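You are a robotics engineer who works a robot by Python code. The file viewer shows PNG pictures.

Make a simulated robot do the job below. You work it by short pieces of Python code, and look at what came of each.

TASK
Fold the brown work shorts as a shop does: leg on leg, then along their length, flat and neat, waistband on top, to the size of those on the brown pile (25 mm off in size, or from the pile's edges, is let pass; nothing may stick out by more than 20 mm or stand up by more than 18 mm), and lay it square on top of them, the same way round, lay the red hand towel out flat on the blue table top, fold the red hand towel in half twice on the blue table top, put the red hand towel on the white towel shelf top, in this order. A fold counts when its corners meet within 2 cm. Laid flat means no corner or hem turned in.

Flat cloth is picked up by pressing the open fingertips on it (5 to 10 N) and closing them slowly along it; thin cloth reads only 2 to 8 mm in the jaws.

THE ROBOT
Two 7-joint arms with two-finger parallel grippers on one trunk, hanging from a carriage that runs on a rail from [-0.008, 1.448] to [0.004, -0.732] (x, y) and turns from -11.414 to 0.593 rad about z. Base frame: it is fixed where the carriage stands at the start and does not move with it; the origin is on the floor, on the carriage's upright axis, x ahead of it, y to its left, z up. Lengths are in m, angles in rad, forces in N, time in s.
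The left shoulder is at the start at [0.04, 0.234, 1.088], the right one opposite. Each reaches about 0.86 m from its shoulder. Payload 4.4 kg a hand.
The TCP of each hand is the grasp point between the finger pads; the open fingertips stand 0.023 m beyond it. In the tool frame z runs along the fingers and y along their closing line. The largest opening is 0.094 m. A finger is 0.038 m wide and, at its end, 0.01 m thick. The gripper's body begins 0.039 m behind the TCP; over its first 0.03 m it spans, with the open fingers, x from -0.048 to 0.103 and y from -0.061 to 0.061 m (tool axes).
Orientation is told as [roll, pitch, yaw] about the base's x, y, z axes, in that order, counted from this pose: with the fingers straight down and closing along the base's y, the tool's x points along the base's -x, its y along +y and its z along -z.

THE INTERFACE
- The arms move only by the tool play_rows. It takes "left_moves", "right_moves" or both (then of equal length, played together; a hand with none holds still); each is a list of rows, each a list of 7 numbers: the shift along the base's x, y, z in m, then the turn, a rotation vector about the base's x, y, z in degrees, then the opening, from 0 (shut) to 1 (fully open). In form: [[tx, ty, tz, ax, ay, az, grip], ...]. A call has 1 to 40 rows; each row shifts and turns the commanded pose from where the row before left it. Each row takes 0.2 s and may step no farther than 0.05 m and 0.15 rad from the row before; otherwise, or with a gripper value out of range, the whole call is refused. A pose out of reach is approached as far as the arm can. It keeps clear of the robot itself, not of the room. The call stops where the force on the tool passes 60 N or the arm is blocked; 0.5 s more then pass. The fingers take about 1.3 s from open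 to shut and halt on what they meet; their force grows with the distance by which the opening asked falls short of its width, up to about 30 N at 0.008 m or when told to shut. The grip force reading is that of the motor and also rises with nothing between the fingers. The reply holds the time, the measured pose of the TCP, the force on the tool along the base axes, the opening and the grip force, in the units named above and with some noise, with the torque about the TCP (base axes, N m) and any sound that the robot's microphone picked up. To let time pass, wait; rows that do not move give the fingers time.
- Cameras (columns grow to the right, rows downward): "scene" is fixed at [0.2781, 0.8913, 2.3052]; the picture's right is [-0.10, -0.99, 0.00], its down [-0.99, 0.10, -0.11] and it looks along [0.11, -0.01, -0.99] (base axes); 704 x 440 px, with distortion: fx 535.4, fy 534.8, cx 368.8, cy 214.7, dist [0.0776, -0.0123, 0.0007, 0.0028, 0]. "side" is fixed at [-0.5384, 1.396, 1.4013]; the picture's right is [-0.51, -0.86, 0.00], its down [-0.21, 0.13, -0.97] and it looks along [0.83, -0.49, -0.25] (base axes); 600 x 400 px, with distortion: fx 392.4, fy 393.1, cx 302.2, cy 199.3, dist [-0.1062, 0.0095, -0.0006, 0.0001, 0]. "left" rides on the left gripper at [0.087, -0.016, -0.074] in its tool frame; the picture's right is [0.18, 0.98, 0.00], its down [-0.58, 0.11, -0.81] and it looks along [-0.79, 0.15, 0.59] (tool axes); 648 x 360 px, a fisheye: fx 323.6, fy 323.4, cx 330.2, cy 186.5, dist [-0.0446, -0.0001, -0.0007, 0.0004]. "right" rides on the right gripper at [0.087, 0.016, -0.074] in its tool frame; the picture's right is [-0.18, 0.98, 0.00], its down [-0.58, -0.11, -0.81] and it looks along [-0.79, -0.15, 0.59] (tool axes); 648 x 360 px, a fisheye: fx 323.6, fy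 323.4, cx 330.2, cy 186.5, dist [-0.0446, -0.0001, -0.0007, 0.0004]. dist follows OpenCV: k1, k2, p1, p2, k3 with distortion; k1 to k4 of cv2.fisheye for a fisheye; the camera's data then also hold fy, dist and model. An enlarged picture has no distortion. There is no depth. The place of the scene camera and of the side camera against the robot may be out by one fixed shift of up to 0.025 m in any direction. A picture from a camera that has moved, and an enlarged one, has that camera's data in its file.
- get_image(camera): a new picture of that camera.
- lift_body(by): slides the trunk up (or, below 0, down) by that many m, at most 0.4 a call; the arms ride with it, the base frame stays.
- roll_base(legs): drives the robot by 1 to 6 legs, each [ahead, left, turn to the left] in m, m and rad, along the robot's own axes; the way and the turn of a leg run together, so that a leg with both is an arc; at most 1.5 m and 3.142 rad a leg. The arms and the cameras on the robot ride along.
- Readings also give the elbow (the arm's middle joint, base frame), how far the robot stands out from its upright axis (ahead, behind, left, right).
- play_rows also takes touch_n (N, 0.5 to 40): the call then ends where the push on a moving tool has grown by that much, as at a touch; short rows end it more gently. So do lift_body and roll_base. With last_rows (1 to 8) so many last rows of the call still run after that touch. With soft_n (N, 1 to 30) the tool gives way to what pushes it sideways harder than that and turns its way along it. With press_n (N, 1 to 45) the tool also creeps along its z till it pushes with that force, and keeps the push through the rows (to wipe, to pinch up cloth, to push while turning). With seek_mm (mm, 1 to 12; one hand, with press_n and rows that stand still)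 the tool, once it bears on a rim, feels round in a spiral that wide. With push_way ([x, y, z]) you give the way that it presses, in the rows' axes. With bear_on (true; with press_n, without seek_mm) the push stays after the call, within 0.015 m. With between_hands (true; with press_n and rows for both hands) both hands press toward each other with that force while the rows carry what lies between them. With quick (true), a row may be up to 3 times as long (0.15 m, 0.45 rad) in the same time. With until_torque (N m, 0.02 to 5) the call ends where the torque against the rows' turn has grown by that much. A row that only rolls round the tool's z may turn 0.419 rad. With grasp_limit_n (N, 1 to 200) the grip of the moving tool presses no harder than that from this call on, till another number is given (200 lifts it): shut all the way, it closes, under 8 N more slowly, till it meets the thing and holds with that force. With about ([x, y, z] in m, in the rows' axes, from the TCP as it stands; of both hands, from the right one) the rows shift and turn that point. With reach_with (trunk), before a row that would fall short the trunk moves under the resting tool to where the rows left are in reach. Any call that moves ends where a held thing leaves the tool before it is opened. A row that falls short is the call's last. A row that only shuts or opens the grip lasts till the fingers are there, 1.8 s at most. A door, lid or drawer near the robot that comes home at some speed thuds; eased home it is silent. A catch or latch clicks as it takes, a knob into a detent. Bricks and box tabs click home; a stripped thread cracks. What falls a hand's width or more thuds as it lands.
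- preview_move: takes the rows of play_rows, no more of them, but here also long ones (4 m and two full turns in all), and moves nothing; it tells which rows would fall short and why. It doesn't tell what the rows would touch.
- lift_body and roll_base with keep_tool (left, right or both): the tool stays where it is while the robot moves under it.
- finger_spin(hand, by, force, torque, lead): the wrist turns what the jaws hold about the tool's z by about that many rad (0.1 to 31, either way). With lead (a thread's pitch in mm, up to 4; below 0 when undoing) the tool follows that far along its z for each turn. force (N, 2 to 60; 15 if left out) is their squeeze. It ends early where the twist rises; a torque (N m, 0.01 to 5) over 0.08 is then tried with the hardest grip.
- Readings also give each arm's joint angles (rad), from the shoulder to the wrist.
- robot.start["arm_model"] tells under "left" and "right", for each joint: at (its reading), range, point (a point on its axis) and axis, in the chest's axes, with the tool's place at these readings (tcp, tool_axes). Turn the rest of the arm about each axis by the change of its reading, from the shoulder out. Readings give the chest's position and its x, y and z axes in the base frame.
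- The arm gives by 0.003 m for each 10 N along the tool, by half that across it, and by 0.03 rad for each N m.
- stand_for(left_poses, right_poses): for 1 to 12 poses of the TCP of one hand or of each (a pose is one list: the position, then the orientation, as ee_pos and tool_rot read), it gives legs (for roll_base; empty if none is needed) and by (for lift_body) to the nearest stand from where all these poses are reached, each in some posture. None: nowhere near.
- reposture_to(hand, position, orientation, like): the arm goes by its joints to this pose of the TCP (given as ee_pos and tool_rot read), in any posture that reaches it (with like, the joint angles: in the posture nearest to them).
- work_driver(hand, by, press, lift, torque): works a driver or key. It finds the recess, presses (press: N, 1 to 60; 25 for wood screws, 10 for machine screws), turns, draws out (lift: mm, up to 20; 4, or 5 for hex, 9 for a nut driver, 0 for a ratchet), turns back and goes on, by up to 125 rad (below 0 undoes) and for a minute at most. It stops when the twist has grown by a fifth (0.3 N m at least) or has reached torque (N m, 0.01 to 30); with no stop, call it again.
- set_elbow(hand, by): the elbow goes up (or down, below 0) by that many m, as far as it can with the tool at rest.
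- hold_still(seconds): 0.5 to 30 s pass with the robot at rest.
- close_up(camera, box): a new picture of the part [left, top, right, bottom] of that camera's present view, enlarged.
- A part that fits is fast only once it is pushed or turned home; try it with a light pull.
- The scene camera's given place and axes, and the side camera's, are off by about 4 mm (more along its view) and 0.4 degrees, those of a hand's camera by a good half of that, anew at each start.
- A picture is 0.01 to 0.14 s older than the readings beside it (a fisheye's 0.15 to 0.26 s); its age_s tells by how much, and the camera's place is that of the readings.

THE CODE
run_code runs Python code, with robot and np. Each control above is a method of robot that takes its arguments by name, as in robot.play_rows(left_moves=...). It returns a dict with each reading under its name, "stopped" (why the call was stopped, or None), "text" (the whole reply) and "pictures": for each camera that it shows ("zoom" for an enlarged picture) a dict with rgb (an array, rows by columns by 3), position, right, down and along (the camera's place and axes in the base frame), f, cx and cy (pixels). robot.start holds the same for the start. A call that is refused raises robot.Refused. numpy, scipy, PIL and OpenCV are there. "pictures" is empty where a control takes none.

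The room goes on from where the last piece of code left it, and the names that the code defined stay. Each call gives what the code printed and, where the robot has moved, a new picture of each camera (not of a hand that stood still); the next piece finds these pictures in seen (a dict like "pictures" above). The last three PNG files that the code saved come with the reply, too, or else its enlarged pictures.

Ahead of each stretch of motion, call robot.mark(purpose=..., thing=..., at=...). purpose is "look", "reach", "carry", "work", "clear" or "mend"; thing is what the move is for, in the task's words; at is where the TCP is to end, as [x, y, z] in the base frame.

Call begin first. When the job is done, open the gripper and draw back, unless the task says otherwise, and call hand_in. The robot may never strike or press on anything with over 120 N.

Request:
begin()

```text
The code runs in /workdir/runs/start0.
clock: 0.0
left_ee_pos: [0.4018, 0.4645, 1.0467]
left_tool_rot: [0.0, 0.0, -0.002]
left_contact_force: [0.0, 0.0, 0.0]
left_ft_torque: [0.0, 0.0, 0.0]
left_width: 0.094
left_finger_force: 0.1
left_joint angles: [1.122, 1.361, -0.691, 1.953, 1.655, -2.012, 0.567]
left_elbow: [0.138, 0.597, 1.068]
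right_ee_pos: [0.4489, 0.0138, 1.065]
right_tool_rot: [-0.002, 0.0, -0.002]
right_contact_force: [0.0, 0.0, 0.0]
right_ft_torque: [0.0, 0.0, 0.0]
right_width: 0.094
right_finger_force: 0.2
right_joint angles: [1.534, 0.195, -1.124, 1.749, 1.614, -2.012, 1.557]
right_elbow: [0.413, -0.279, 1.088]
trunk travel left (down, up): [-0.225, 0.545]
robot x, y, heading: [-0.0011, 0.0003, -0.0]
stands out: [0.5, 0.09, 0.67, 0.35]
chest position: [0.0, 0.0, 1.088]
chest axes: [[1.0, 0.0, 0.0], [0.0, 1.0, 0.0], [0.0, 0.0, 1.0]]
at 0 s; pictures: scene, right, left, side
```

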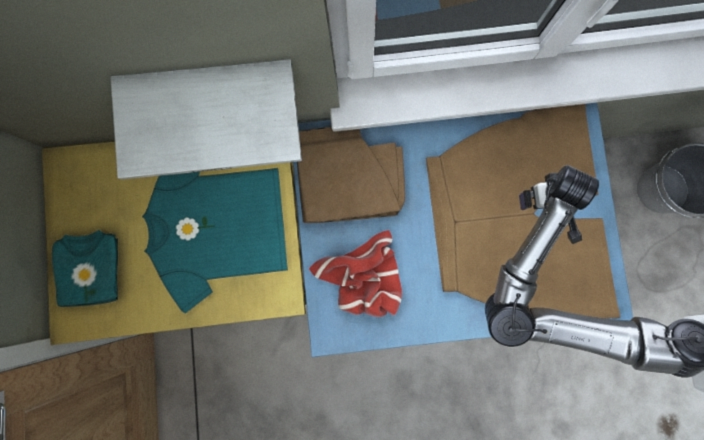

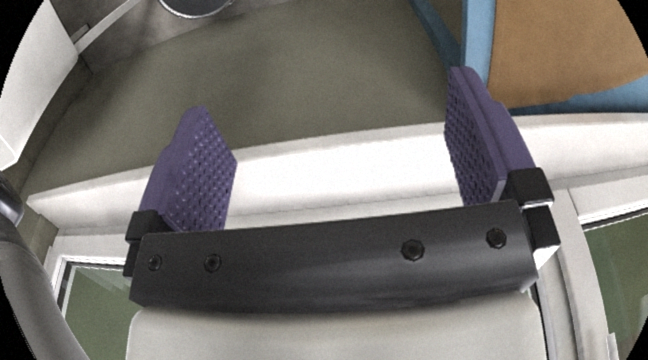

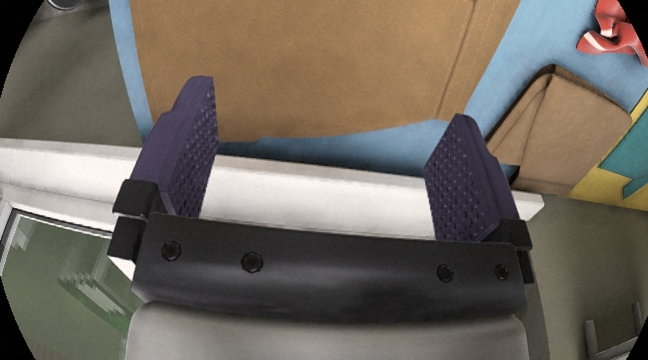

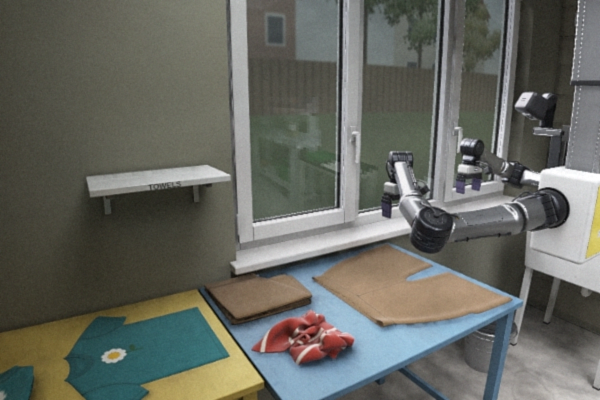

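```python
import json, os
from PIL import Image
print(os.getcwd())
print(robot.start.keys())
for k,v in robot.start.items():
    if k not in('pictures','text'): print(k, v)
for k,v in robot.start['pictures'].items():
    print(k,{a:b for a,b in v.items() if a!='rgb'})
z1=robot.close_up(camera='scene',box=[280,90,440,250])
z2=robot.close_up(camera='scene',box=[400,80,660,350])
print(z1['text'])
print({a:b for a,b in z1['pictures']['zoom'].items() if a!='rgb'}, z1['pictures']['zoom']['rgb'].shape)
z3=robot.close_up(camera='side',box=[190,230,530,400])
```

```text
/workdir/runs/start0
dict_keys(['stopped', 'text', 'clock', 'left_ee_pos', 'left_tool_rot', 'left_contact_force', 'left_ft_torque', 'left_width', 'left_finger_force', 'left_joint angles', 'left_elbow', 'right_ee_pos', 'right_tool_rot', 'right_contact_force', 'right_ft_torque', 'right_width', 'right_finger_force', 'right_joint angles', 'right_elbow', 'trunk travel left (down, up)', 'robot x, y, heading', 'stands out', 'chest position', 'chest axes', 'pictures', 'arm_model'])
stopped None
clock 0.0
left_ee_pos [0.4018, 0.4645, 1.0467]
left_tool_rot [0.0, 0.0, -0.002]
left_contact_force [0.0, 0.0, 0.0]
left_ft_torque [0.0, 0.0, 0.0]
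left_width 0.094
left_finger_force 0.1
left_joint angles [1.122, 1.361, -0.691, 1.953, 1.655, -2.012, 0.567]
left_elbow [0.138, 0.597, 1.068]
right_ee_pos [0.4489, 0.0138, 1.065]
right_tool_rot [-0.002, 0.0, -0.002]
right_contact_force [0.0, 0.0, 0.0]
right_ft_torque [0.0, 0.0, 0.0]
right_width 0.094
right_finger_force 0.2
right_joint angles [1.534, 0.195, -1.124, 1.749, 1.614, -2.012, 1.557]
right_elbow [0.413, -0.279, 1.088]
trunk travel left (down, up) [-0.225, 0.545]
robot x, y, heading [-0.0011, 0.0003, -0.0]
stands out [0.5, 0.09, 0.67, 0.35]
chest position [0.0, 0.0, 1.088]
chest axes [[1.0, 0.0, 0.0], [0.0, 1.0, 0.0], [0.0, 0.0, 1.0]]
arm_model {'left': {'at': [1.12207, 1.36153, -0.69132, 1.95302, 1.65422, -2.01184, 0.56793], 'range': [[-1.15192, 2.96706], [-0.40143, 2.56563], [-2.56563, 2.56563], [0.03491, 2.51327], [-2.86234, 2.86234], [-2.00713, 2.00713], [-3.00197, 3.00197]], 'point': [[0.04, 0.1614, 0.0], [0.04, 0.2344, 0.0], [0.061, 0.3443, -0.0101], [0.1381, 0.5965, -0.0205], [0.2333, 0.5726, 0.0263], [0.4019, 0.4646, 0.1207], [0.4019, 0.4646, 0.0657]], 'axis': [[0.0, -1.0, 0.0], [0.4338, 0.0, 0.901], [-0.1871, -0.9782, 0.0901], [0.4025, -0.16, -0.9013], [-0.7616, 0.4877, -0.4267], [-0.5396, -0.8419, 0.0009], [0.0008, 0.0006, 1.0]], 'slides': [False, False, False, False, False, False, False], 'tcp': [0.4018, 0.4645, -0.0413], 'tool_axes': [[-1.0, 0.002, 0.0008], [0.002, 1.0, -0.0006], [-0.0008, -0.0006, -1.0]]}, 'right': {'at': [1.53362, 0.19548, -1.12469, 1.74952, 1.61373, -2.01167, 1.55648], 'range': [[-1.15192, 2.96706], [-0.40143, 2.56563], [-2.56563, 2.56563], [0.03491, 2.51327], [-2.86234, 2.86234], [-2.00713, 2.00713], [-3.00197, 3.00197]], 'point': [[0.04, -0.1614, 0.0], [0.04, -0.2343, 0.0], [0.1501, -0.2562, -0.0041], [0.4131, -0.2794, -0.0004],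 [0.4458, -0.1862, 0.0451], [0.4488, 0.0142, 0.139], [0.4489, 0.0141, 0.084]], 'axis': [[0.0, -1.0, 0.0], [-0.0372, 0.0, -0.9993], [0.9803, -0.1943, -0.0365], [-0.0502, -0.4232, 0.9046], [0.0138, 0.9054, 0.4244], [0.9999, -0.0156, 0.0007], [0.0007, -0.0025, -1.0]], 'slides': [False, False, False, False, False, False, False], 'tcp': [0.4489, 0.0138, -0.023], 'tool_axes': [[-1.0, 0.0014, -0.0007], [0.0014, 1.0, -0.0025], [0.0007, -0.0025, -1.0]]}}
scene {'position': array([0.2781, 0.8913, 2.3052]), 'right': array([-0.1044, -0.9945,  0.    ]), 'down': array([-0.9887,  0.1038, -0.1081]), 'along': array([ 0.1075, -0.0113, -0.9941]), 'f': 535.4, 'cx': 368.8, 'cy': 214.7, 'fy': 534.8, 'dist': array([ 0.0776, -0.0123,  0.0007,  0.0028,  0.    ]), 'model': 'radial', 'age_s': 0.091}
right {'position': array([0.3614, 0.0308, 1.1386]), 'right': array([ 0.1863,  0.9825, -0.0026]), 'down': array([ 0.581 , -0.108 ,  0.8067]), 'along': array([ 0.7923, -0.1518, -0.5909]), 'f': 323.6, 'cx': 330.2, 'cy': 186.5, 'fy': 323.4, 'dist': array([-0.0446, -0.0001, -0.0007,  0.0004]), 'model': 'fisheye', 'age_s': 0.179}
left {'position': array([0.3153, 0.4479, 1.1228]), 'right': array([-1.816e-01,  9.834e-01, -4.000e-04]), 'down': array([0.5828, 0.108 , 0.8054]), 'along': array([ 0.7921,  0.146 , -0.5928]), 'f': 323.6, 'cx': 330.2, 'cy': 186.5, 'fy': 323.4, 'dist': array([-0.0446, -0.0001, -0.0007,  0.0004]), 'model': 'fisheye', 'age_s': 0.173}
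side {'position': array([-0.5384,  1.396 ,  1.4013]), 'right': array([-0.5081, -0.8613,  0.    ]), 'down': array([-0.2131,  0.1257, -0.9689]), 'along': array([ 0.8345, -0.4923, -0.2474]), 'f': 392.4, 'cx': 302.2, 'cy': 199.3, 'fy': 393.1, 'dist': array([-1.062e-01,  9.500e-03, -6.000e-04,  1.000e-04,  0.000e+00]), 'model': 'radial', 'age_s': 0.046}
2.76 times; it has an f, cx and cy of its own
{'position': array([0.2781, 0.8913, 2.3052]), 'right': array([-0.1044, -0.9945,  0.    ]), 'down': array([-0.9887,  0.1038, -0.1081]), 'along': array([ 0.1075, -0.0113, -0.9941]), 'f': 1480.3, 'cx': 376.5, 'cy': 343.9, 'age_s': 0.091} (442, 704, 3)
at 0 s; pictures: 002_zoom.png, 003_zoom.png, 004_zoom.png
```

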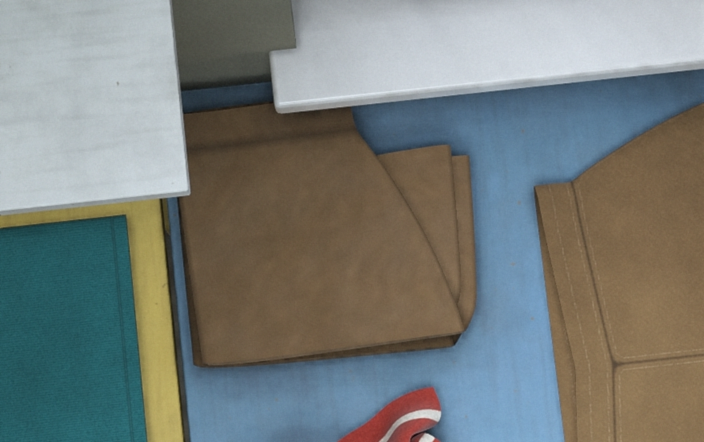

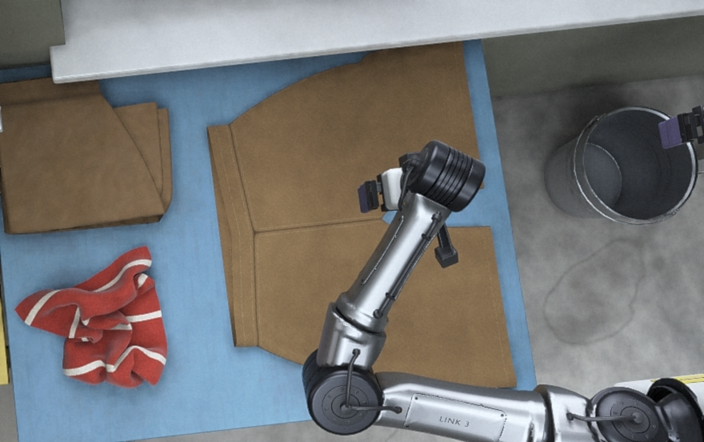

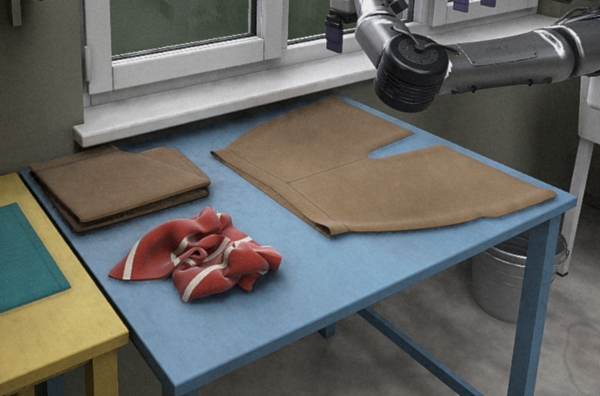

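```python
import cv2
def ray(cam,uv):
    uv=np.array(uv,float).reshape(-1,1,2)
    K=np.array([[cam['f'],0,cam['cx']],[0,cam.get('fy',cam['f']),cam['cy']],[0,0,1]])
    m=cam.get('model')
    if m=='fisheye': n=cv2.fisheye.undistortPoints(uv,K,np.array(cam['dist']).reshape(4,1))
    elif m=='radial': n=cv2.undistortPoints(uv,K,np.array(cam['dist']))
    else: n=cv2.undistortPoints(uv,K,np.zeros(5))
    n=n.reshape(-1,2)
    d=n[:,:1]*cam['right']+n[:,1:]*cam['down']+cam['along']
    return d/np.linalg.norm(d,axis=1,keepdims=True)
def onz(cam,uv,z):
    d=ray(cam,uv); p=np.array(cam['position'])
    r=p+d*((z-p[2])/d[:,2:3])
    return r[0] if len(r)==1 else r
def proj(cam,P):
    P=np.array(P,float).reshape(-1,3)-cam['position']
    X=np.stack([P@cam['right'],P@cam['down'],P@cam['along']],1)
    fx=cam['f'];fy=cam.get('fy',fx);m=cam.get('model')
    if m=='fisheye':
        r=np.hypot(X[:,0],X[:,1]);th=np.arctan2(r,X[:,2]);k=cam['dist']
        td=th*(1+k[0]*th**2+k[1]*th**4+k[2]*th**6+k[3]*th**8)
        x=X[:,0]/np.maximum(r,1e-9)*td;y=X[:,1]/np.maximum(r,1e-9)*td
    else:
        x=X[:,0]/X[:,2];y=X[:,1]/X[:,2]
        if m=='radial':
            k1,k2,p1,p2,k3=cam['dist'];r2=x*x+y*y;c=1+k1*r2+k2*r2**2+k3*r2**3
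            x,y=x*c+2*p1*x*y+p2*(r2+2*x*x),y*c+p1*(r2+2*y*y)+2*p2*x*y
    return np.stack([fx*x+cam['cx'],fy*y+cam['cy']],1)
def tri(*obs):
    A=np.zeros((3,3));b=np.zeros(3);L=[]
    for cam,uv in obs:
        d=ray(cam,uv)[0];M=np.eye(3)-np.outer(d,d);A+=M;b+=M@cam['position'];L.append((M,cam['position']))
    p=np.linalg.solve(A,b)
    return p.round(4),[round(float(np.linalg.norm(M@(p-o))),4) for M,o in L]
def zoom(camera,box):
    return robot.close_up(camera=camera,box=box)['pictures']['zoom']
def save(a,name): Image.fromarray(np.asarray(a).astype(np.uint8)).save(name)
np.set_printoptions(precision=4,suppress=True,linewidth=160)
S0=robot.start['pictures']
Z1=z1['pictures']['zoom'];Z2=z2['pictures']['zoom'];Z3=z3['pictures']['zoom']
sc=S0['scene'];sd=S0['side']
print('table near-left',tri((sc,(312,356)),(Z3,(176,385))))
print('table near-right',tri((sc,(632,319)),(Z3,(577,197))))
print('waist near',tri((Z2,(235,347)),(Z3,(331,236))))
print('waist far',tri((Z2,(208,127)),(Z3,(211,152))))
print('hem near inner',tri((Z2,(492,226)),(Z3,(441,145))))
print('shelf',tri((sc,(118,178)),(sd,(89,193))),tri((sc,(301,159)),(sd,(230,175))),tri((sc,(291,60)),(sd,(207,165))),tri((sc,(111,76)),(sd,(86,177))))
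print('sill',tri((Z1,(277,108)),(Z3,(82,139))))
print('pile',tri((Z1,(203,364)),(Z3,(82,222))),tri((Z1,(463,331)),(Z3,(209,183))))
Za=zoom('scene',[290,120,420,230]);Zb=zoom('side',[195,260,325,335]);Zc=zoom('scene',[295,220,415,330])
```

```text
table near-left (array([0.0622, 1.0718, 0.7541]), [0.0036, 0.0036])
table near-right (array([0.0737, 0.1701, 0.7519]), [0.0049, 0.0049])
waist near (array([0.202 , 0.6853, 0.7633]), [0.0013, 0.0013])
waist far (array([0.5937, 0.6856, 0.7592]), [0.002, 0.002])
hem near inner (array([0.3643, 0.2049, 0.754 ]), [0.0022, 0.0022])
shelf (array([0.5309, 1.3895, 1.1827]), [0.004, 0.004]) (array([0.532 , 1.0088, 1.1885]), [0.0004, 0.0004]) (array([0.7501, 1.0102, 1.1874]), [0.0003, 0.0003]) (array([0.7506, 1.3893, 1.1865]), [0.0032, 0.0032])
sill (array([0.6929, 0.9492, 0.8129]), [0.0019, 0.0019])
pile (array([0.4393, 1.051 , 0.7794]), [0.0041, 0.0041]) (array([0.4465, 0.7818, 0.7774]), [0.0015, 0.0015])
at 0 s; pictures: 005_zoom.png, 006_zoom.png, 007_zoom.png
```

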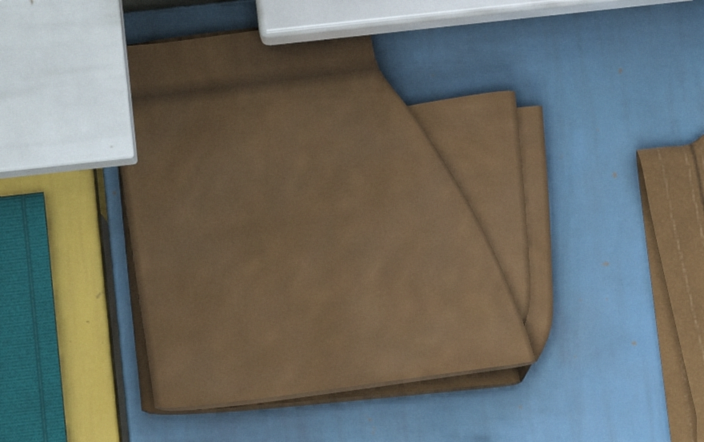

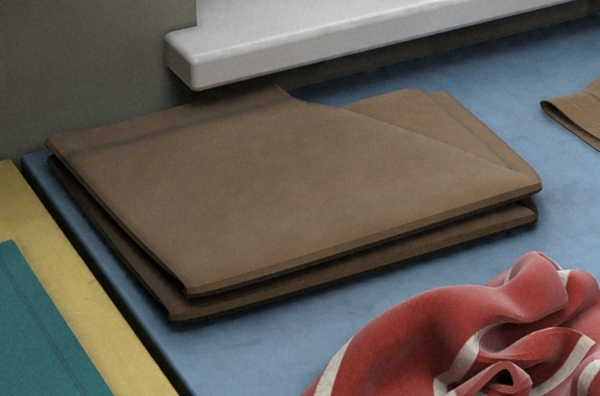

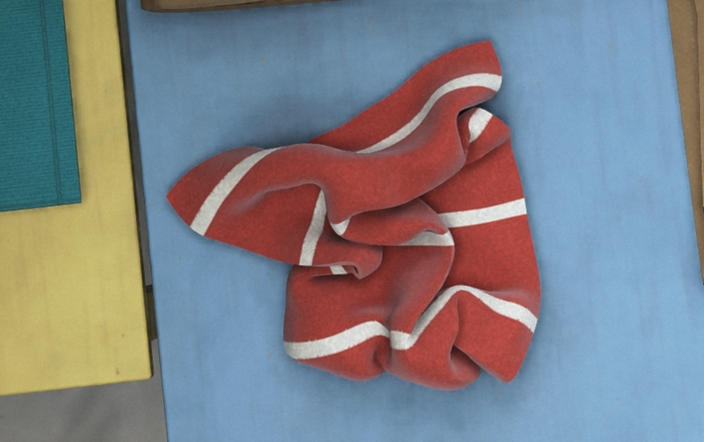

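```python
def ortho(cam,z,x0,x1,y0,y1,res=0.001,grid=0.05,name=None,lab=True):
    # picture: up=+x, left=+y
    xs=np.arange(x1,x0,-res);ys=np.arange(y1,y0,-res)
    X,Y=np.meshgrid(xs,ys,indexing='ij')
    P=np.stack([X.ravel(),Y.ravel(),np.full(X.size,z)],1)
    uv=proj(cam,P).astype(np.float32).reshape(X.shape+(2,))
    im=cv2.remap(np.ascontiguousarray(cam['rgb']).astype(np.uint8),uv[...,0],uv[...,1],cv2.INTER_CUBIC)
    if grid:
        o=im.copy()
        for x in np.arange(np.ceil(x0/grid-1e-6)*grid,x1+1e-6,grid):
            r=int(round((x1-x)/res));cv2.line(o,(0,r),(im.shape[1],r),(255,255,255),1)
        for y in np.arange(np.ceil(y0/grid-1e-6)*grid,y1+1e-6,grid):
            c=int(round((y1-y)/res));cv2.line(o,(c,0),(c,im.shape[0]),(255,255,255),1)
        im=cv2.addWeighted(o,0.25,im,0.75,0)
        if lab:
            for x in np.arange(np.ceil(x0/grid-1e-6)*grid,x1+1e-6,grid):
                cv2.putText(im,'%.2f'%x,(2,int(round((x1-x)/res))-2),0,0.38,(255,255,0),1)
            for y in np.arange(np.ceil(y0/grid-1e-6)*grid,y1+1e-6,grid):
                cv2.putText(im,'%.2f'%y,(int(round((y1-y)/res))+2,11),0,0.38,(255,255,0),1)
    if name: save(im,name)
    return im
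Zall=zoom('scene',[285,90,645,365])
ortho(Zall,0.756,0.0,0.8,0.1,1.15,name='o1.png')
ortho(Z1,0.778,0.38,0.8,0.7,1.12,res=0.0005,name='o2.png')
ortho(Z3,0.756,0.0,0.8,0.1,1.15,name='o3.png')
```

```text
at 0 s; pictures: o1.png, o2.png, o3.png
```

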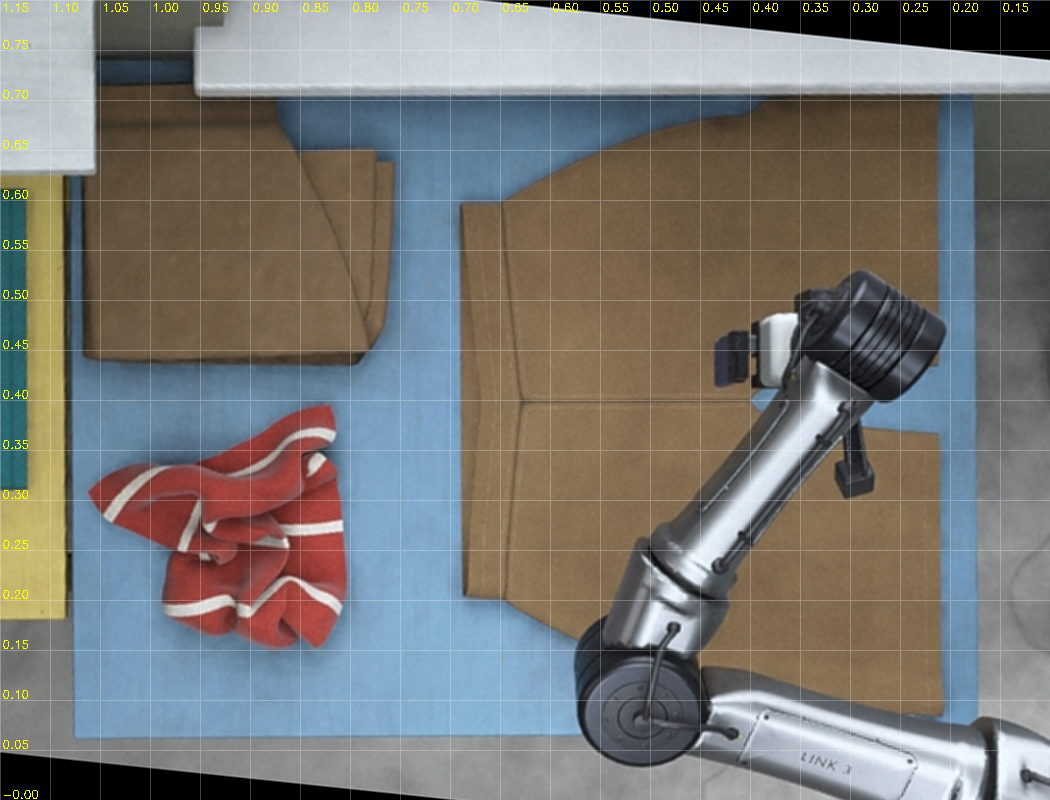

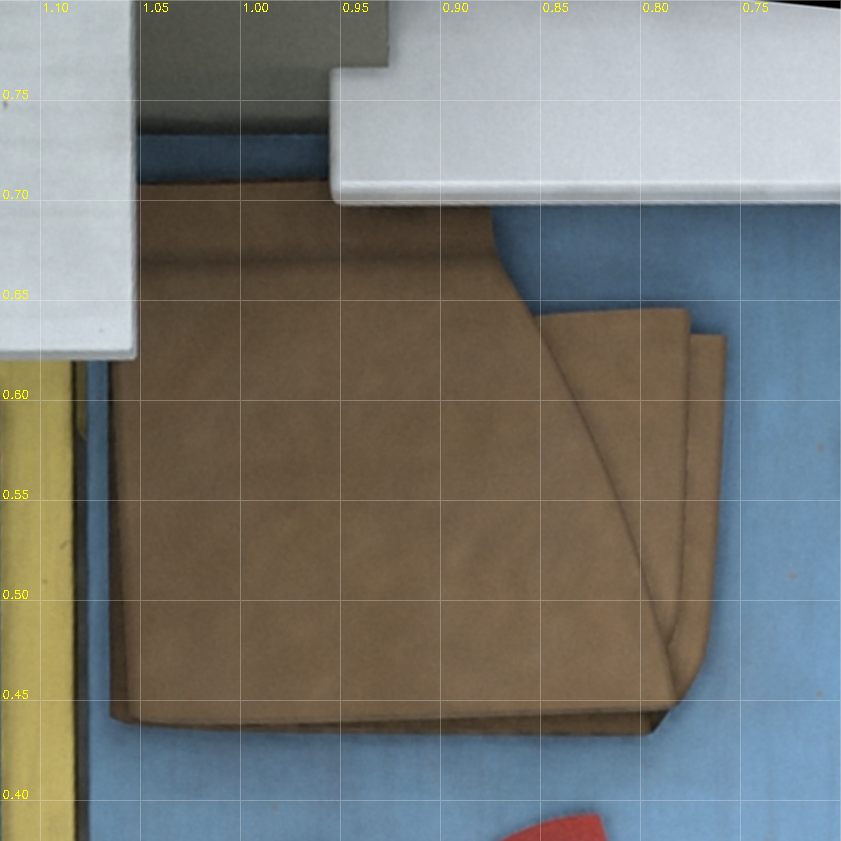

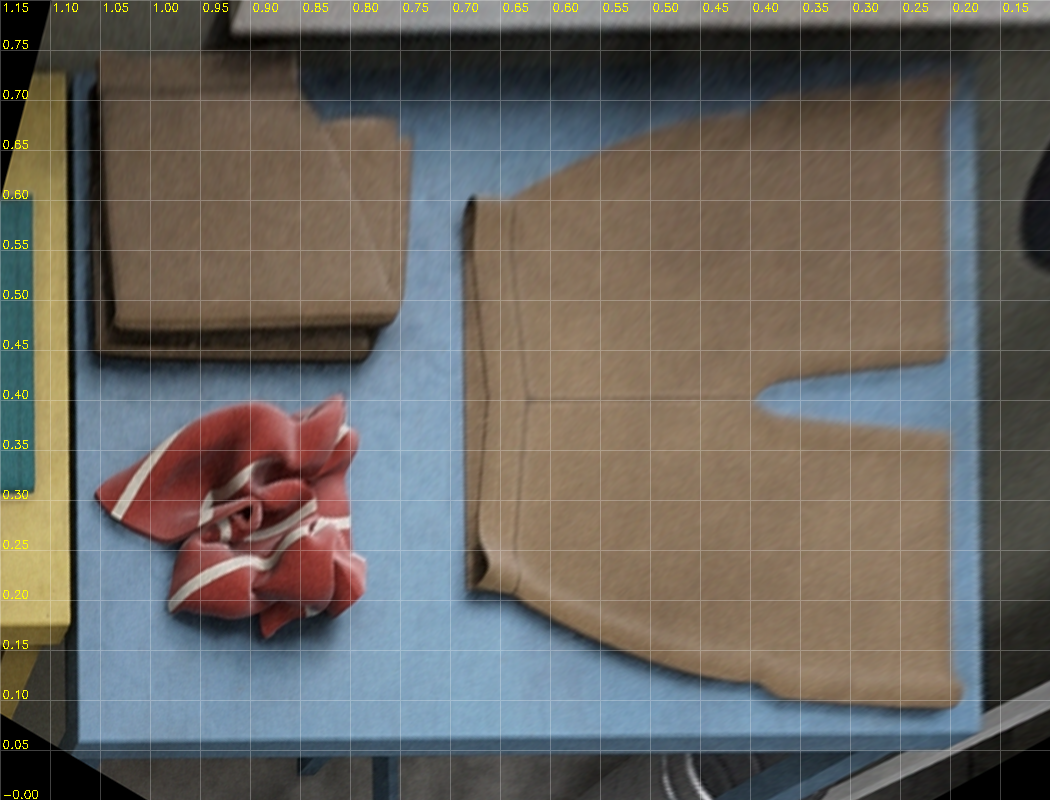

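```python
from scipy.spatial.transform import Rotation as Rot
R0=np.diag([-1.,1,-1])
def Rtool(rpy): return Rot.from_euler('xyz',rpy).as_matrix()@R0
def draw(cam,pts,name,scale=1,col=(0,255,0)):
    im=np.ascontiguousarray(cam['rgb']).astype(np.uint8).copy()
    if scale!=1: im=cv2.resize(im,None,fx=scale,fy=scale,interpolation=cv2.INTER_CUBIC)
    if len(pts):
      for u,v in proj(cam,pts):
        cv2.drawMarker(im,(int(round((u+.5)*scale-.5)),int(round((v+.5)*scale-.5))),col,cv2.MARKER_CROSS,8,1)
    save(im,name)
def tips(r,h):
    p=np.array(r[h+'_ee_pos']);R=Rtool(r[h+'_tool_rot']);w=r[h+'_width']
    return [p+R@[0,s*w/2,0.023] for s in(-1,1)]+[p+R@[0,s*(w/2+0.01),0.023] for s in(-1,1)]
Zl=zoom('side',[370,160,500,230]);Zr=zoom('scene',[500,160,620,250])
draw(Zl,tips(robot.start,'left')+tips(robot.start,'right'),'a.png',2)
draw(Zr,tips(robot.start,'left'),'b.png',1)
draw(Z2,tips(robot.start,'left')+tips(robot.start,'right'),'c.png',2)
```

```text
at 0 s; pictures: a.png, b.png, c.png
```

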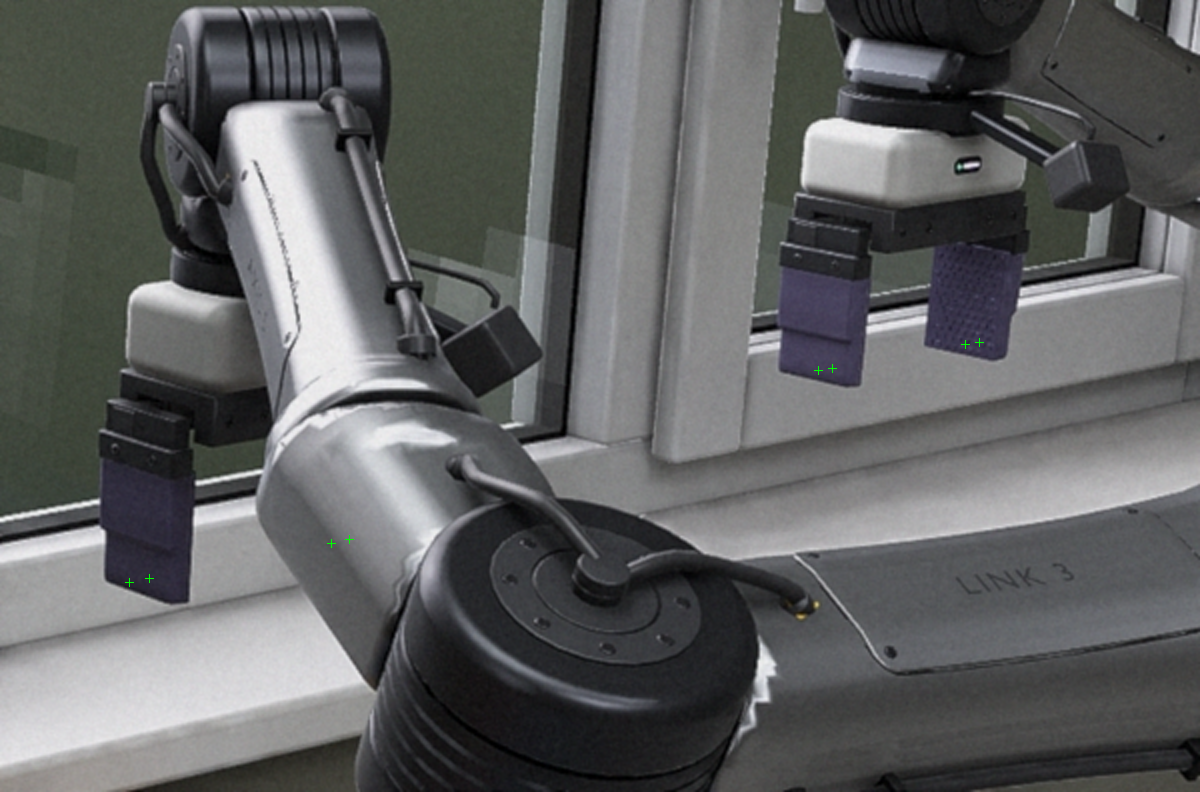

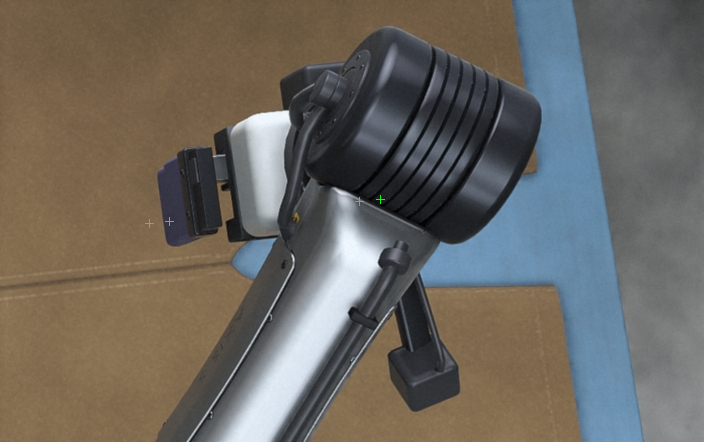

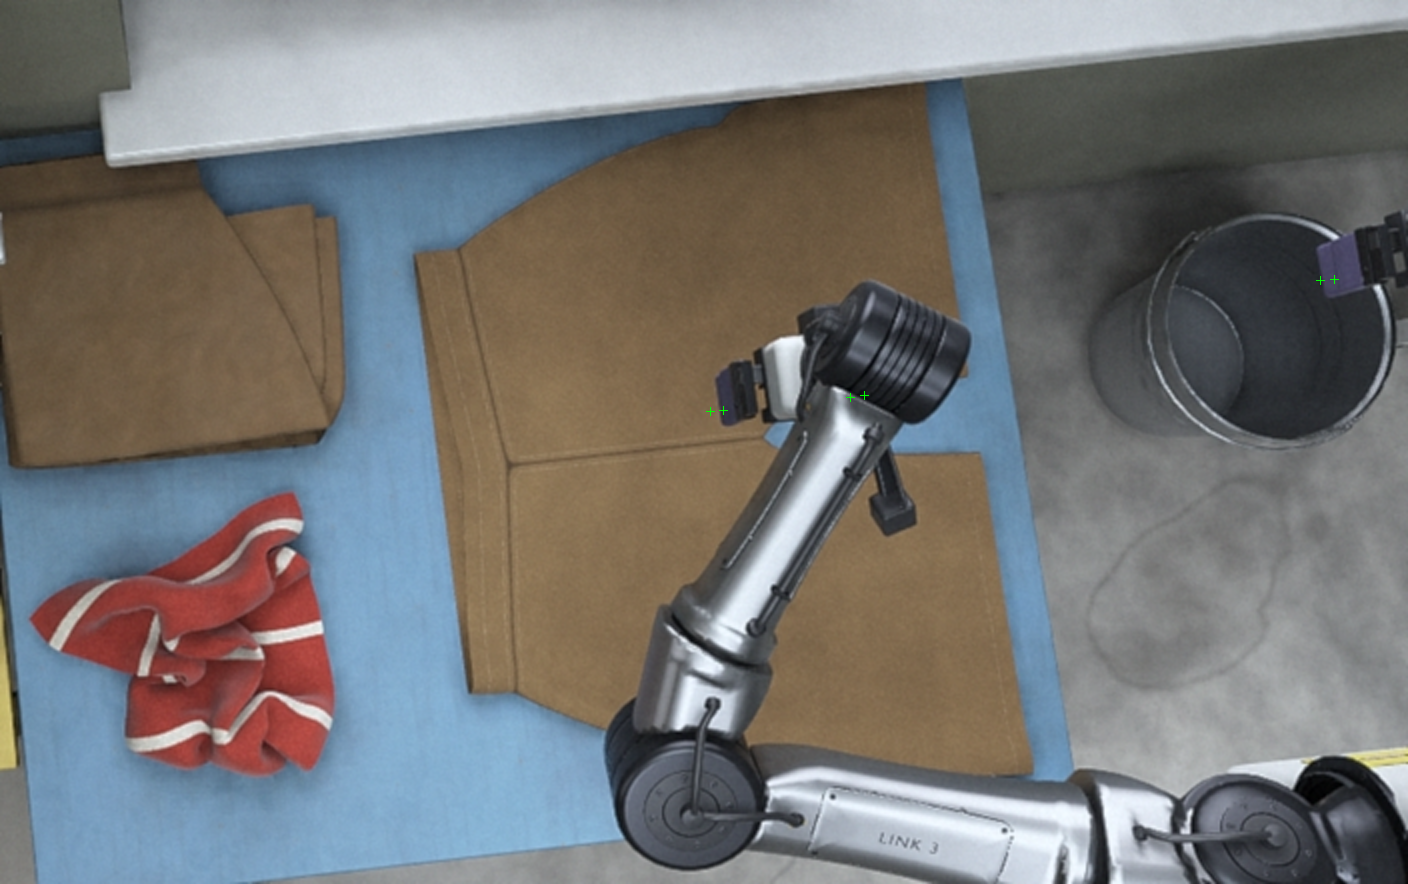

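```python
OFF={'scene':np.array([-0.008,0.008,0.007]),'side':np.array([-0.008,0.010,0.007])}
def fix(cam,which):
    c=dict(cam);c['position']=np.array(cam['position'])+OFF[which];return c
def zoom(camera,box):
    c=robot.close_up(camera=camera,box=box)['pictures']['zoom']
    return fix(c,camera) if camera in OFF else c
L0=S0['left'];Rr0=S0['right']
a=ortho(L0,0.762,0.3,0.8,0.1,1.15)
b=ortho(fix(Zall,'scene'),0.762,0.3,0.8,0.1,1.15)
save(np.vstack([a,b]),'a.png')
Zt=zoom('side',[480,140,600,340]);save(Zt['rgb'],'b.png')
Zs=zoom('side',[205,230,285,290]);save(Zs['rgb'],'c.png')
```

```text
at 0 s; pictures: a.png, b.png, c.png
```

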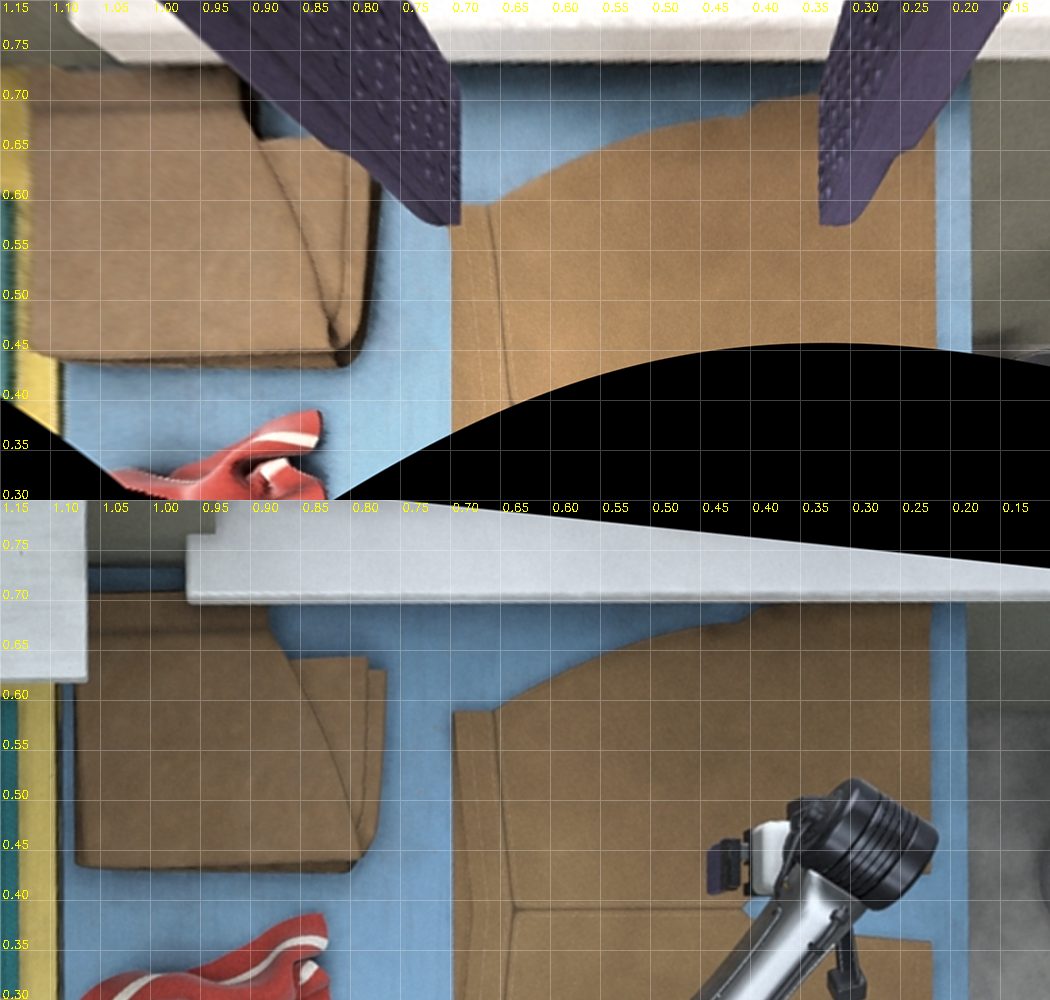

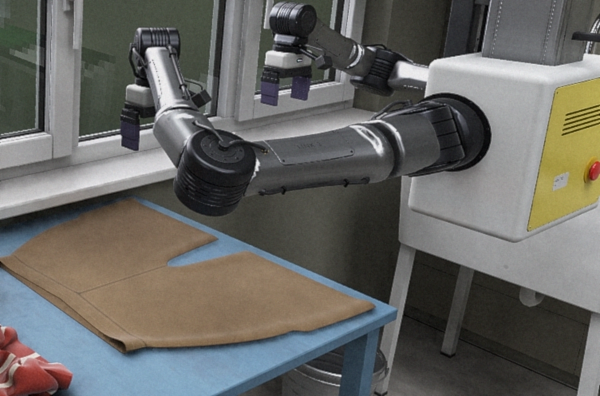

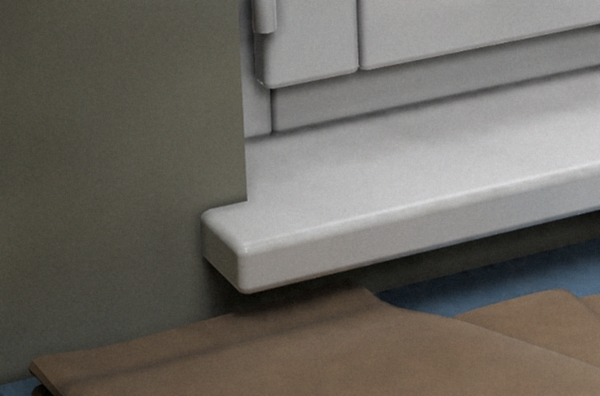

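```python
def onplane(cam,uv,ax,val):
    d=ray(cam,uv)[0];p=np.array(cam['position']);return p+d*(val-p[ax])/d[ax]
Z1f=fix(Z1,'scene');Zaf=fix(Za,'scene');Zbf=fix(Zb,'side');Z2f=fix(Z2,'scene');Z3f=fix(Z3,'side')
print('sill top corner',tri((Zs,(240,250)),(Z1f,(276,104))))
print('sill bottom',tri((Zs,(241,292)),(Z1f,(277,112))))
print('sill top wall',tri((Zs,(202,212)),(Z1f,(270,52))))
print('trunk',[onplane(Zt,uv,1,0.16) for uv in [(410,208),(517,241),(430,65)]])
print('pile top fold L',tri((Zaf,(160,410)),(Zbf,(186,286))))
print('pile top fold R',tri((Zaf,(535,361)),(Zbf,(541,182))))
print('pile hem1',tri((Zaf,(514,92)),(Zbf,(417,88))))
print('pile hem2',tri((Zaf,(542,107)),(Zbf,(446,92))))
print('pile low fold L',tri((Zaf,(143,409)),(Zbf,(170,316))))
print('pile low fold R',tri((Zaf,(522,381)),(Zbf,(537,214))))
print('pile waist L',onz(Zbf,(45,140),0.79), 'waist R', onz(Zbf,(280,86),0.79))
print('waist near',tri((Z2f,(235,347)),(Z3f,(331,236))))
print('waist far',tri((Z2f,(208,127)),(Z3f,(211,152))))
print('hem near outer',tri((Z2f,(516,386)),(Z3f,(558,195))))
print('hem far outer',onz(Z3f,(335,96),0.764))
import inspect
print([m for m in dir(robot) if not m.startswith('_')])
```

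```text
sill top corner (array([0.6877, 0.9574, 0.8247]), [0.0021, 0.0021])
sill bottom (array([0.686 , 0.9583, 0.8006]), [0.0019, 0.0019])
sill top wall (array([0.7426, 0.9584, 0.8268]), [0.0018, 0.0018])
trunk [array([0.0764, 0.16  , 0.9438]), array([-0.0871,  0.16  ,  0.9451]), array([0.0809, 0.16  , 1.1956])]
pile top fold L (array([0.4318, 1.0594, 0.7911]), [0.0003, 0.0003])
pile top fold R (array([0.4382, 0.7888, 0.7883]), [0.0015, 0.0015])
pile hem1 (array([0.6372, 0.7826, 0.7797]), [0.0003, 0.0003])
pile hem2 (array([0.6246, 0.763 , 0.7767]), [0.0007, 0.0007])
pile low fold L (array([0.4351, 1.0719, 0.7717]), [0.0016, 0.0016])
pile low fold R (array([0.4268, 0.7988, 0.7711]), [0.0012, 0.0012])
pile waist L [0.6804 1.0769 0.79  ] waist R [0.6771 0.8859 0.79  ]
waist near (array([0.1944, 0.6938, 0.7696]), [0.0006, 0.0006])
waist far (array([0.5862, 0.6943, 0.7656]), [0.0011, 0.0011])
hem near outer (array([0.0772, 0.2185, 0.7693]), [0.0006, 0.0006])
hem far outer [0.7112 0.2114 0.764 ]
['Refused', 'start']
at 0 s; pictures: none, as the robot has not moved
```

```python
from scipy.optimize import least_squares
AM=robot.start['arm_model']
def fk(h,q):
    m=AM[h];R=np.eye(3);t=np.zeros(3);pts=[]
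    for i in range(7):
        p=np.array(m['point'][i]);a=np.array(m['axis'][i]);a=a/np.linalg.norm(a)
        pts.append(R@p+t)
        Ri=Rot.from_rotvec(a*(q[i]-m['at'][i])).as_matrix()
        t=R@(p-Ri@p)+t;R=R@Ri
    return R@np.array(m['tcp'])+t,R@np.array(m['tool_axes']).T,np.array(pts)
def ik(h,p,R,q0,w=0.02):
    lo,hi=np.array(AM[h]['range']).T
    q0=np.clip(q0,lo+1e-3,hi-1e-3)
    def f(q):
        pp,RR,_=fk(h,q)
        return np.r_[(pp-p)*10,Rot.from_matrix(RR@R.T).as_rotvec()*2,w*(q-q0)]
    s=least_squares(f,q0,bounds=(lo,hi),max_nfev=60)
    return s.x,np.linalg.norm(s.fun[:3])/10,np.linalg.norm(s.fun[3:6])/2
def Rw(yaw=0,tx=0,ty=0):
    # yaw about z first, then tilt about base x and base y (deg); ty<0: fingers point forward (+x)
    return Rot.from_euler('y',ty,degrees=True).as_matrix()@Rot.from_euler('x',tx,degrees=True).as_matrix()@Rot.from_euler('z',yaw,degrees=True).as_matrix()@R0
def rpy(R): return list(Rot.from_matrix(R@R0.T).as_euler('xyz'))
def pose(p,R): return [float(v) for v in list(p)+rpy(R)]
print(Rw(0,0,-30)[:,2])
Lp=[pose([0.215,0.67,0.783],Rw(-90)),pose([0.12,0.67,0.82],Rw(-90,0,-30)),pose([0.30,0.67,0.95],Rw(-90)),pose([0.48,0.67,0.79],Rw(-90,0,20))]
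Rp=[pose([0.10,0.245,0.783],Rw(90)),pose([0.01,0.245,0.84],Rw(90,0,-30)),pose([0.30,0.245,1.05],Rw(90)),pose([0.60,0.245,0.79],Rw(90,0,15))]
print(robot.stand_for(left_poses=Lp,right_poses=Rp))
Zsh=zoom('side',[75,150,245,230])
print([onplane(fix(sd,'side'),uv,0,0.743) for uv in [(107,214),(195,202)]])
```

```text
[ 0.5    0.    -0.866]
{'stopped': None, 'text': 'legs: [[-0.0013, 0.2304, 0.0], [0.0, 0.0, 0.262]]\nby: 0.1', 'legs': [[-0.0013, 0.2304, 0.0], [0.0, 0.0, 0.262]], 'by': 0.1, 'pictures': {}}
[array([0.743 , 1.3503, 1.0702]), array([0.743 , 1.0691, 1.0715])]
at 0 s; pictures: scene, side, 014_zoom.png
```

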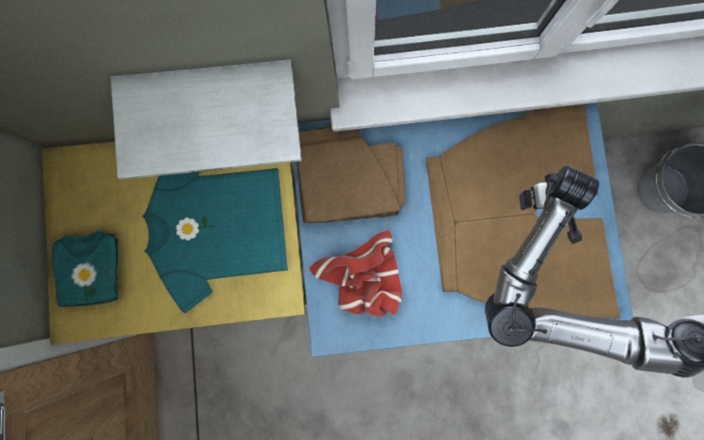

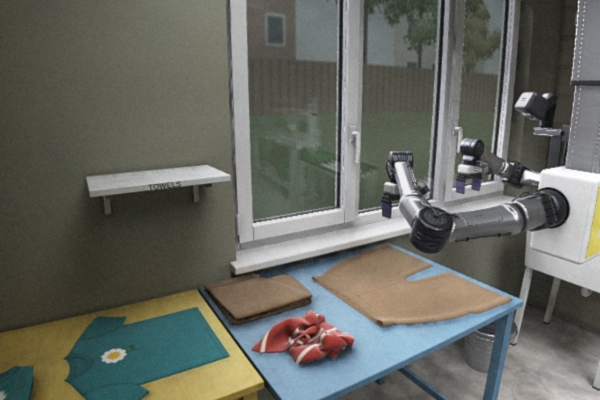

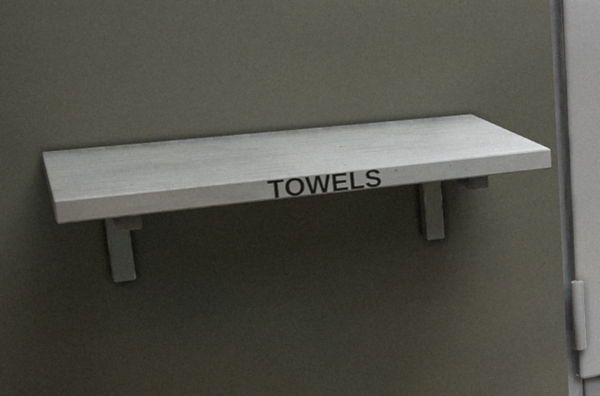

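```python
from scipy.spatial.transform import Slerp
def dense(keys,step=0.03,astep=0.15):
    out=[keys[0]]
    for (p0,Ra),(p1,Rb) in zip(keys[:-1],keys[1:]):
        p0=np.array(p0);p1=np.array(p1)
        ang=Rot.from_matrix(Rb@Ra.T).magnitude()
        n=max(1,int(np.ceil(max(np.linalg.norm(p1-p0)/step,ang/astep))))
        s=Slerp([0,1],Rot.from_matrix([Ra,Rb]))
        for t in np.arange(1,n+1)/n: out.append((p0+(p1-p0)*t,s(t).as_matrix()))
    return out
def boxd(P):
    lo=np.array([-0.087,-0.16,-0.144]);hi=np.array([0.08,0.16,0.11])
    return np.linalg.norm(np.maximum(0,np.maximum(lo-P,P-hi)),axis=-1)
def sim(h,keys,stand,q0,verbose=False):
    y0,hd,cz=stand;Rz=Rot.from_euler('z',hd).as_matrix();o=np.array([0,y0,cz])
    q=np.array(q0);lo,hi=np.array(AM[h]['range']).T;worst=[0,0,9,9,9];log=[]
    for p,R in dense(keys):
        q,ep,er=ik(h,Rz.T@(np.array(p)-o),Rz.T@R,q)
        tp,_,pts=fk(h,q)
        seg=np.array([pts[3]+(pts[5]-pts[3])*t for t in np.linspace(0,1,6)]+[pts[5]+(tp-pts[5])*t for t in(0.3,0.6)])
        cl=boxd(seg).min()-0.05;mg=np.minimum(q-lo,hi-q).min();el=Rz@pts[3]+o
        worst=[max(worst[0],ep),max(worst[1],er),min(worst[2],cl),min(worst[3],mg),min(worst[4],el[2])]
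        if verbose: print(np.round(p,3),'q',q.round(2),'el',el.round(2),'e %.3f %.3f cl %.3f'%(ep,er,cl))
    return np.round(worst,3),q
qL=robot.start['left_joint angles'];qR=robot.start['right_joint angles']
for y0 in(0.35,0.45,0.55):
  for dz in(0.1,0.16,0.22):
    st=(y0,0,1.088+dz)
    KL=[([0.4018,0.4645+y0,1.0467+dz],Rw()),([0.215,0.67,0.86],Rw(-90)),([0.215,0.67,0.783],Rw(-90)),([0.12,0.67,0.82],Rw(-90,0,-25)),([0.30,0.67,0.95],Rw(-90)),([0.48,0.67,0.79],Rw(-90,0,15))]
    KR=[([0.4489,0.0138+y0,1.065+dz],Rw()),([0.10,0.245,0.86],Rw(90)),([0.10,0.245,0.783],Rw(90)),([0.01,0.245,0.83],Rw(90,0,-25)),([0.30,0.245,1.05],Rw(90)),([0.60,0.245,0.79],Rw(90,0,15))]
    print(st,sim('left',KL,st,qL)[0],sim('right',KR,st,qR)[0])
```

```text
(0.35, 0, 1.1880000000000002) [0.055 0.148 0.156 0.    1.068] [ 0.067  0.259 -0.028  0.     0.909]
(0.35, 0, 1.248) [0.017 0.036 0.15  0.    1.064] [0.064 0.407 0.012 0.    0.9  ]
(0.35, 0, 1.308) [0.    0.    0.172 0.    1.087] [0.019 0.053 0.042 0.    0.974]
(0.45, 0, 1.1880000000000002) [0.081 0.187 0.088 0.    0.963] [0.116 0.57  0.038 0.    0.845]
(0.45, 0, 1.248) [0.032 0.059 0.092 0.    1.032] [0.091 0.257 0.071 0.    0.966]
(0.45, 0, 1.308) [0.    0.    0.115 0.    1.068] [0.052 0.123 0.078 0.    1.032]
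(0.55, 0, 1.1880000000000002) [0.047 0.328 0.035 0.    0.831] [0.112 0.36  0.134 0.    1.086]
(0.55, 0, 1.248) [0.012 0.043 0.055 0.    0.95 ] [0.074 0.23  0.137 0.    1.086]
(0.55, 0, 1.308) [0.    0.    0.103 0.    1.001] [0.041 0.118 0.12  0.    1.115]
at 0 s; pictures: none, as the robot has not moved
```

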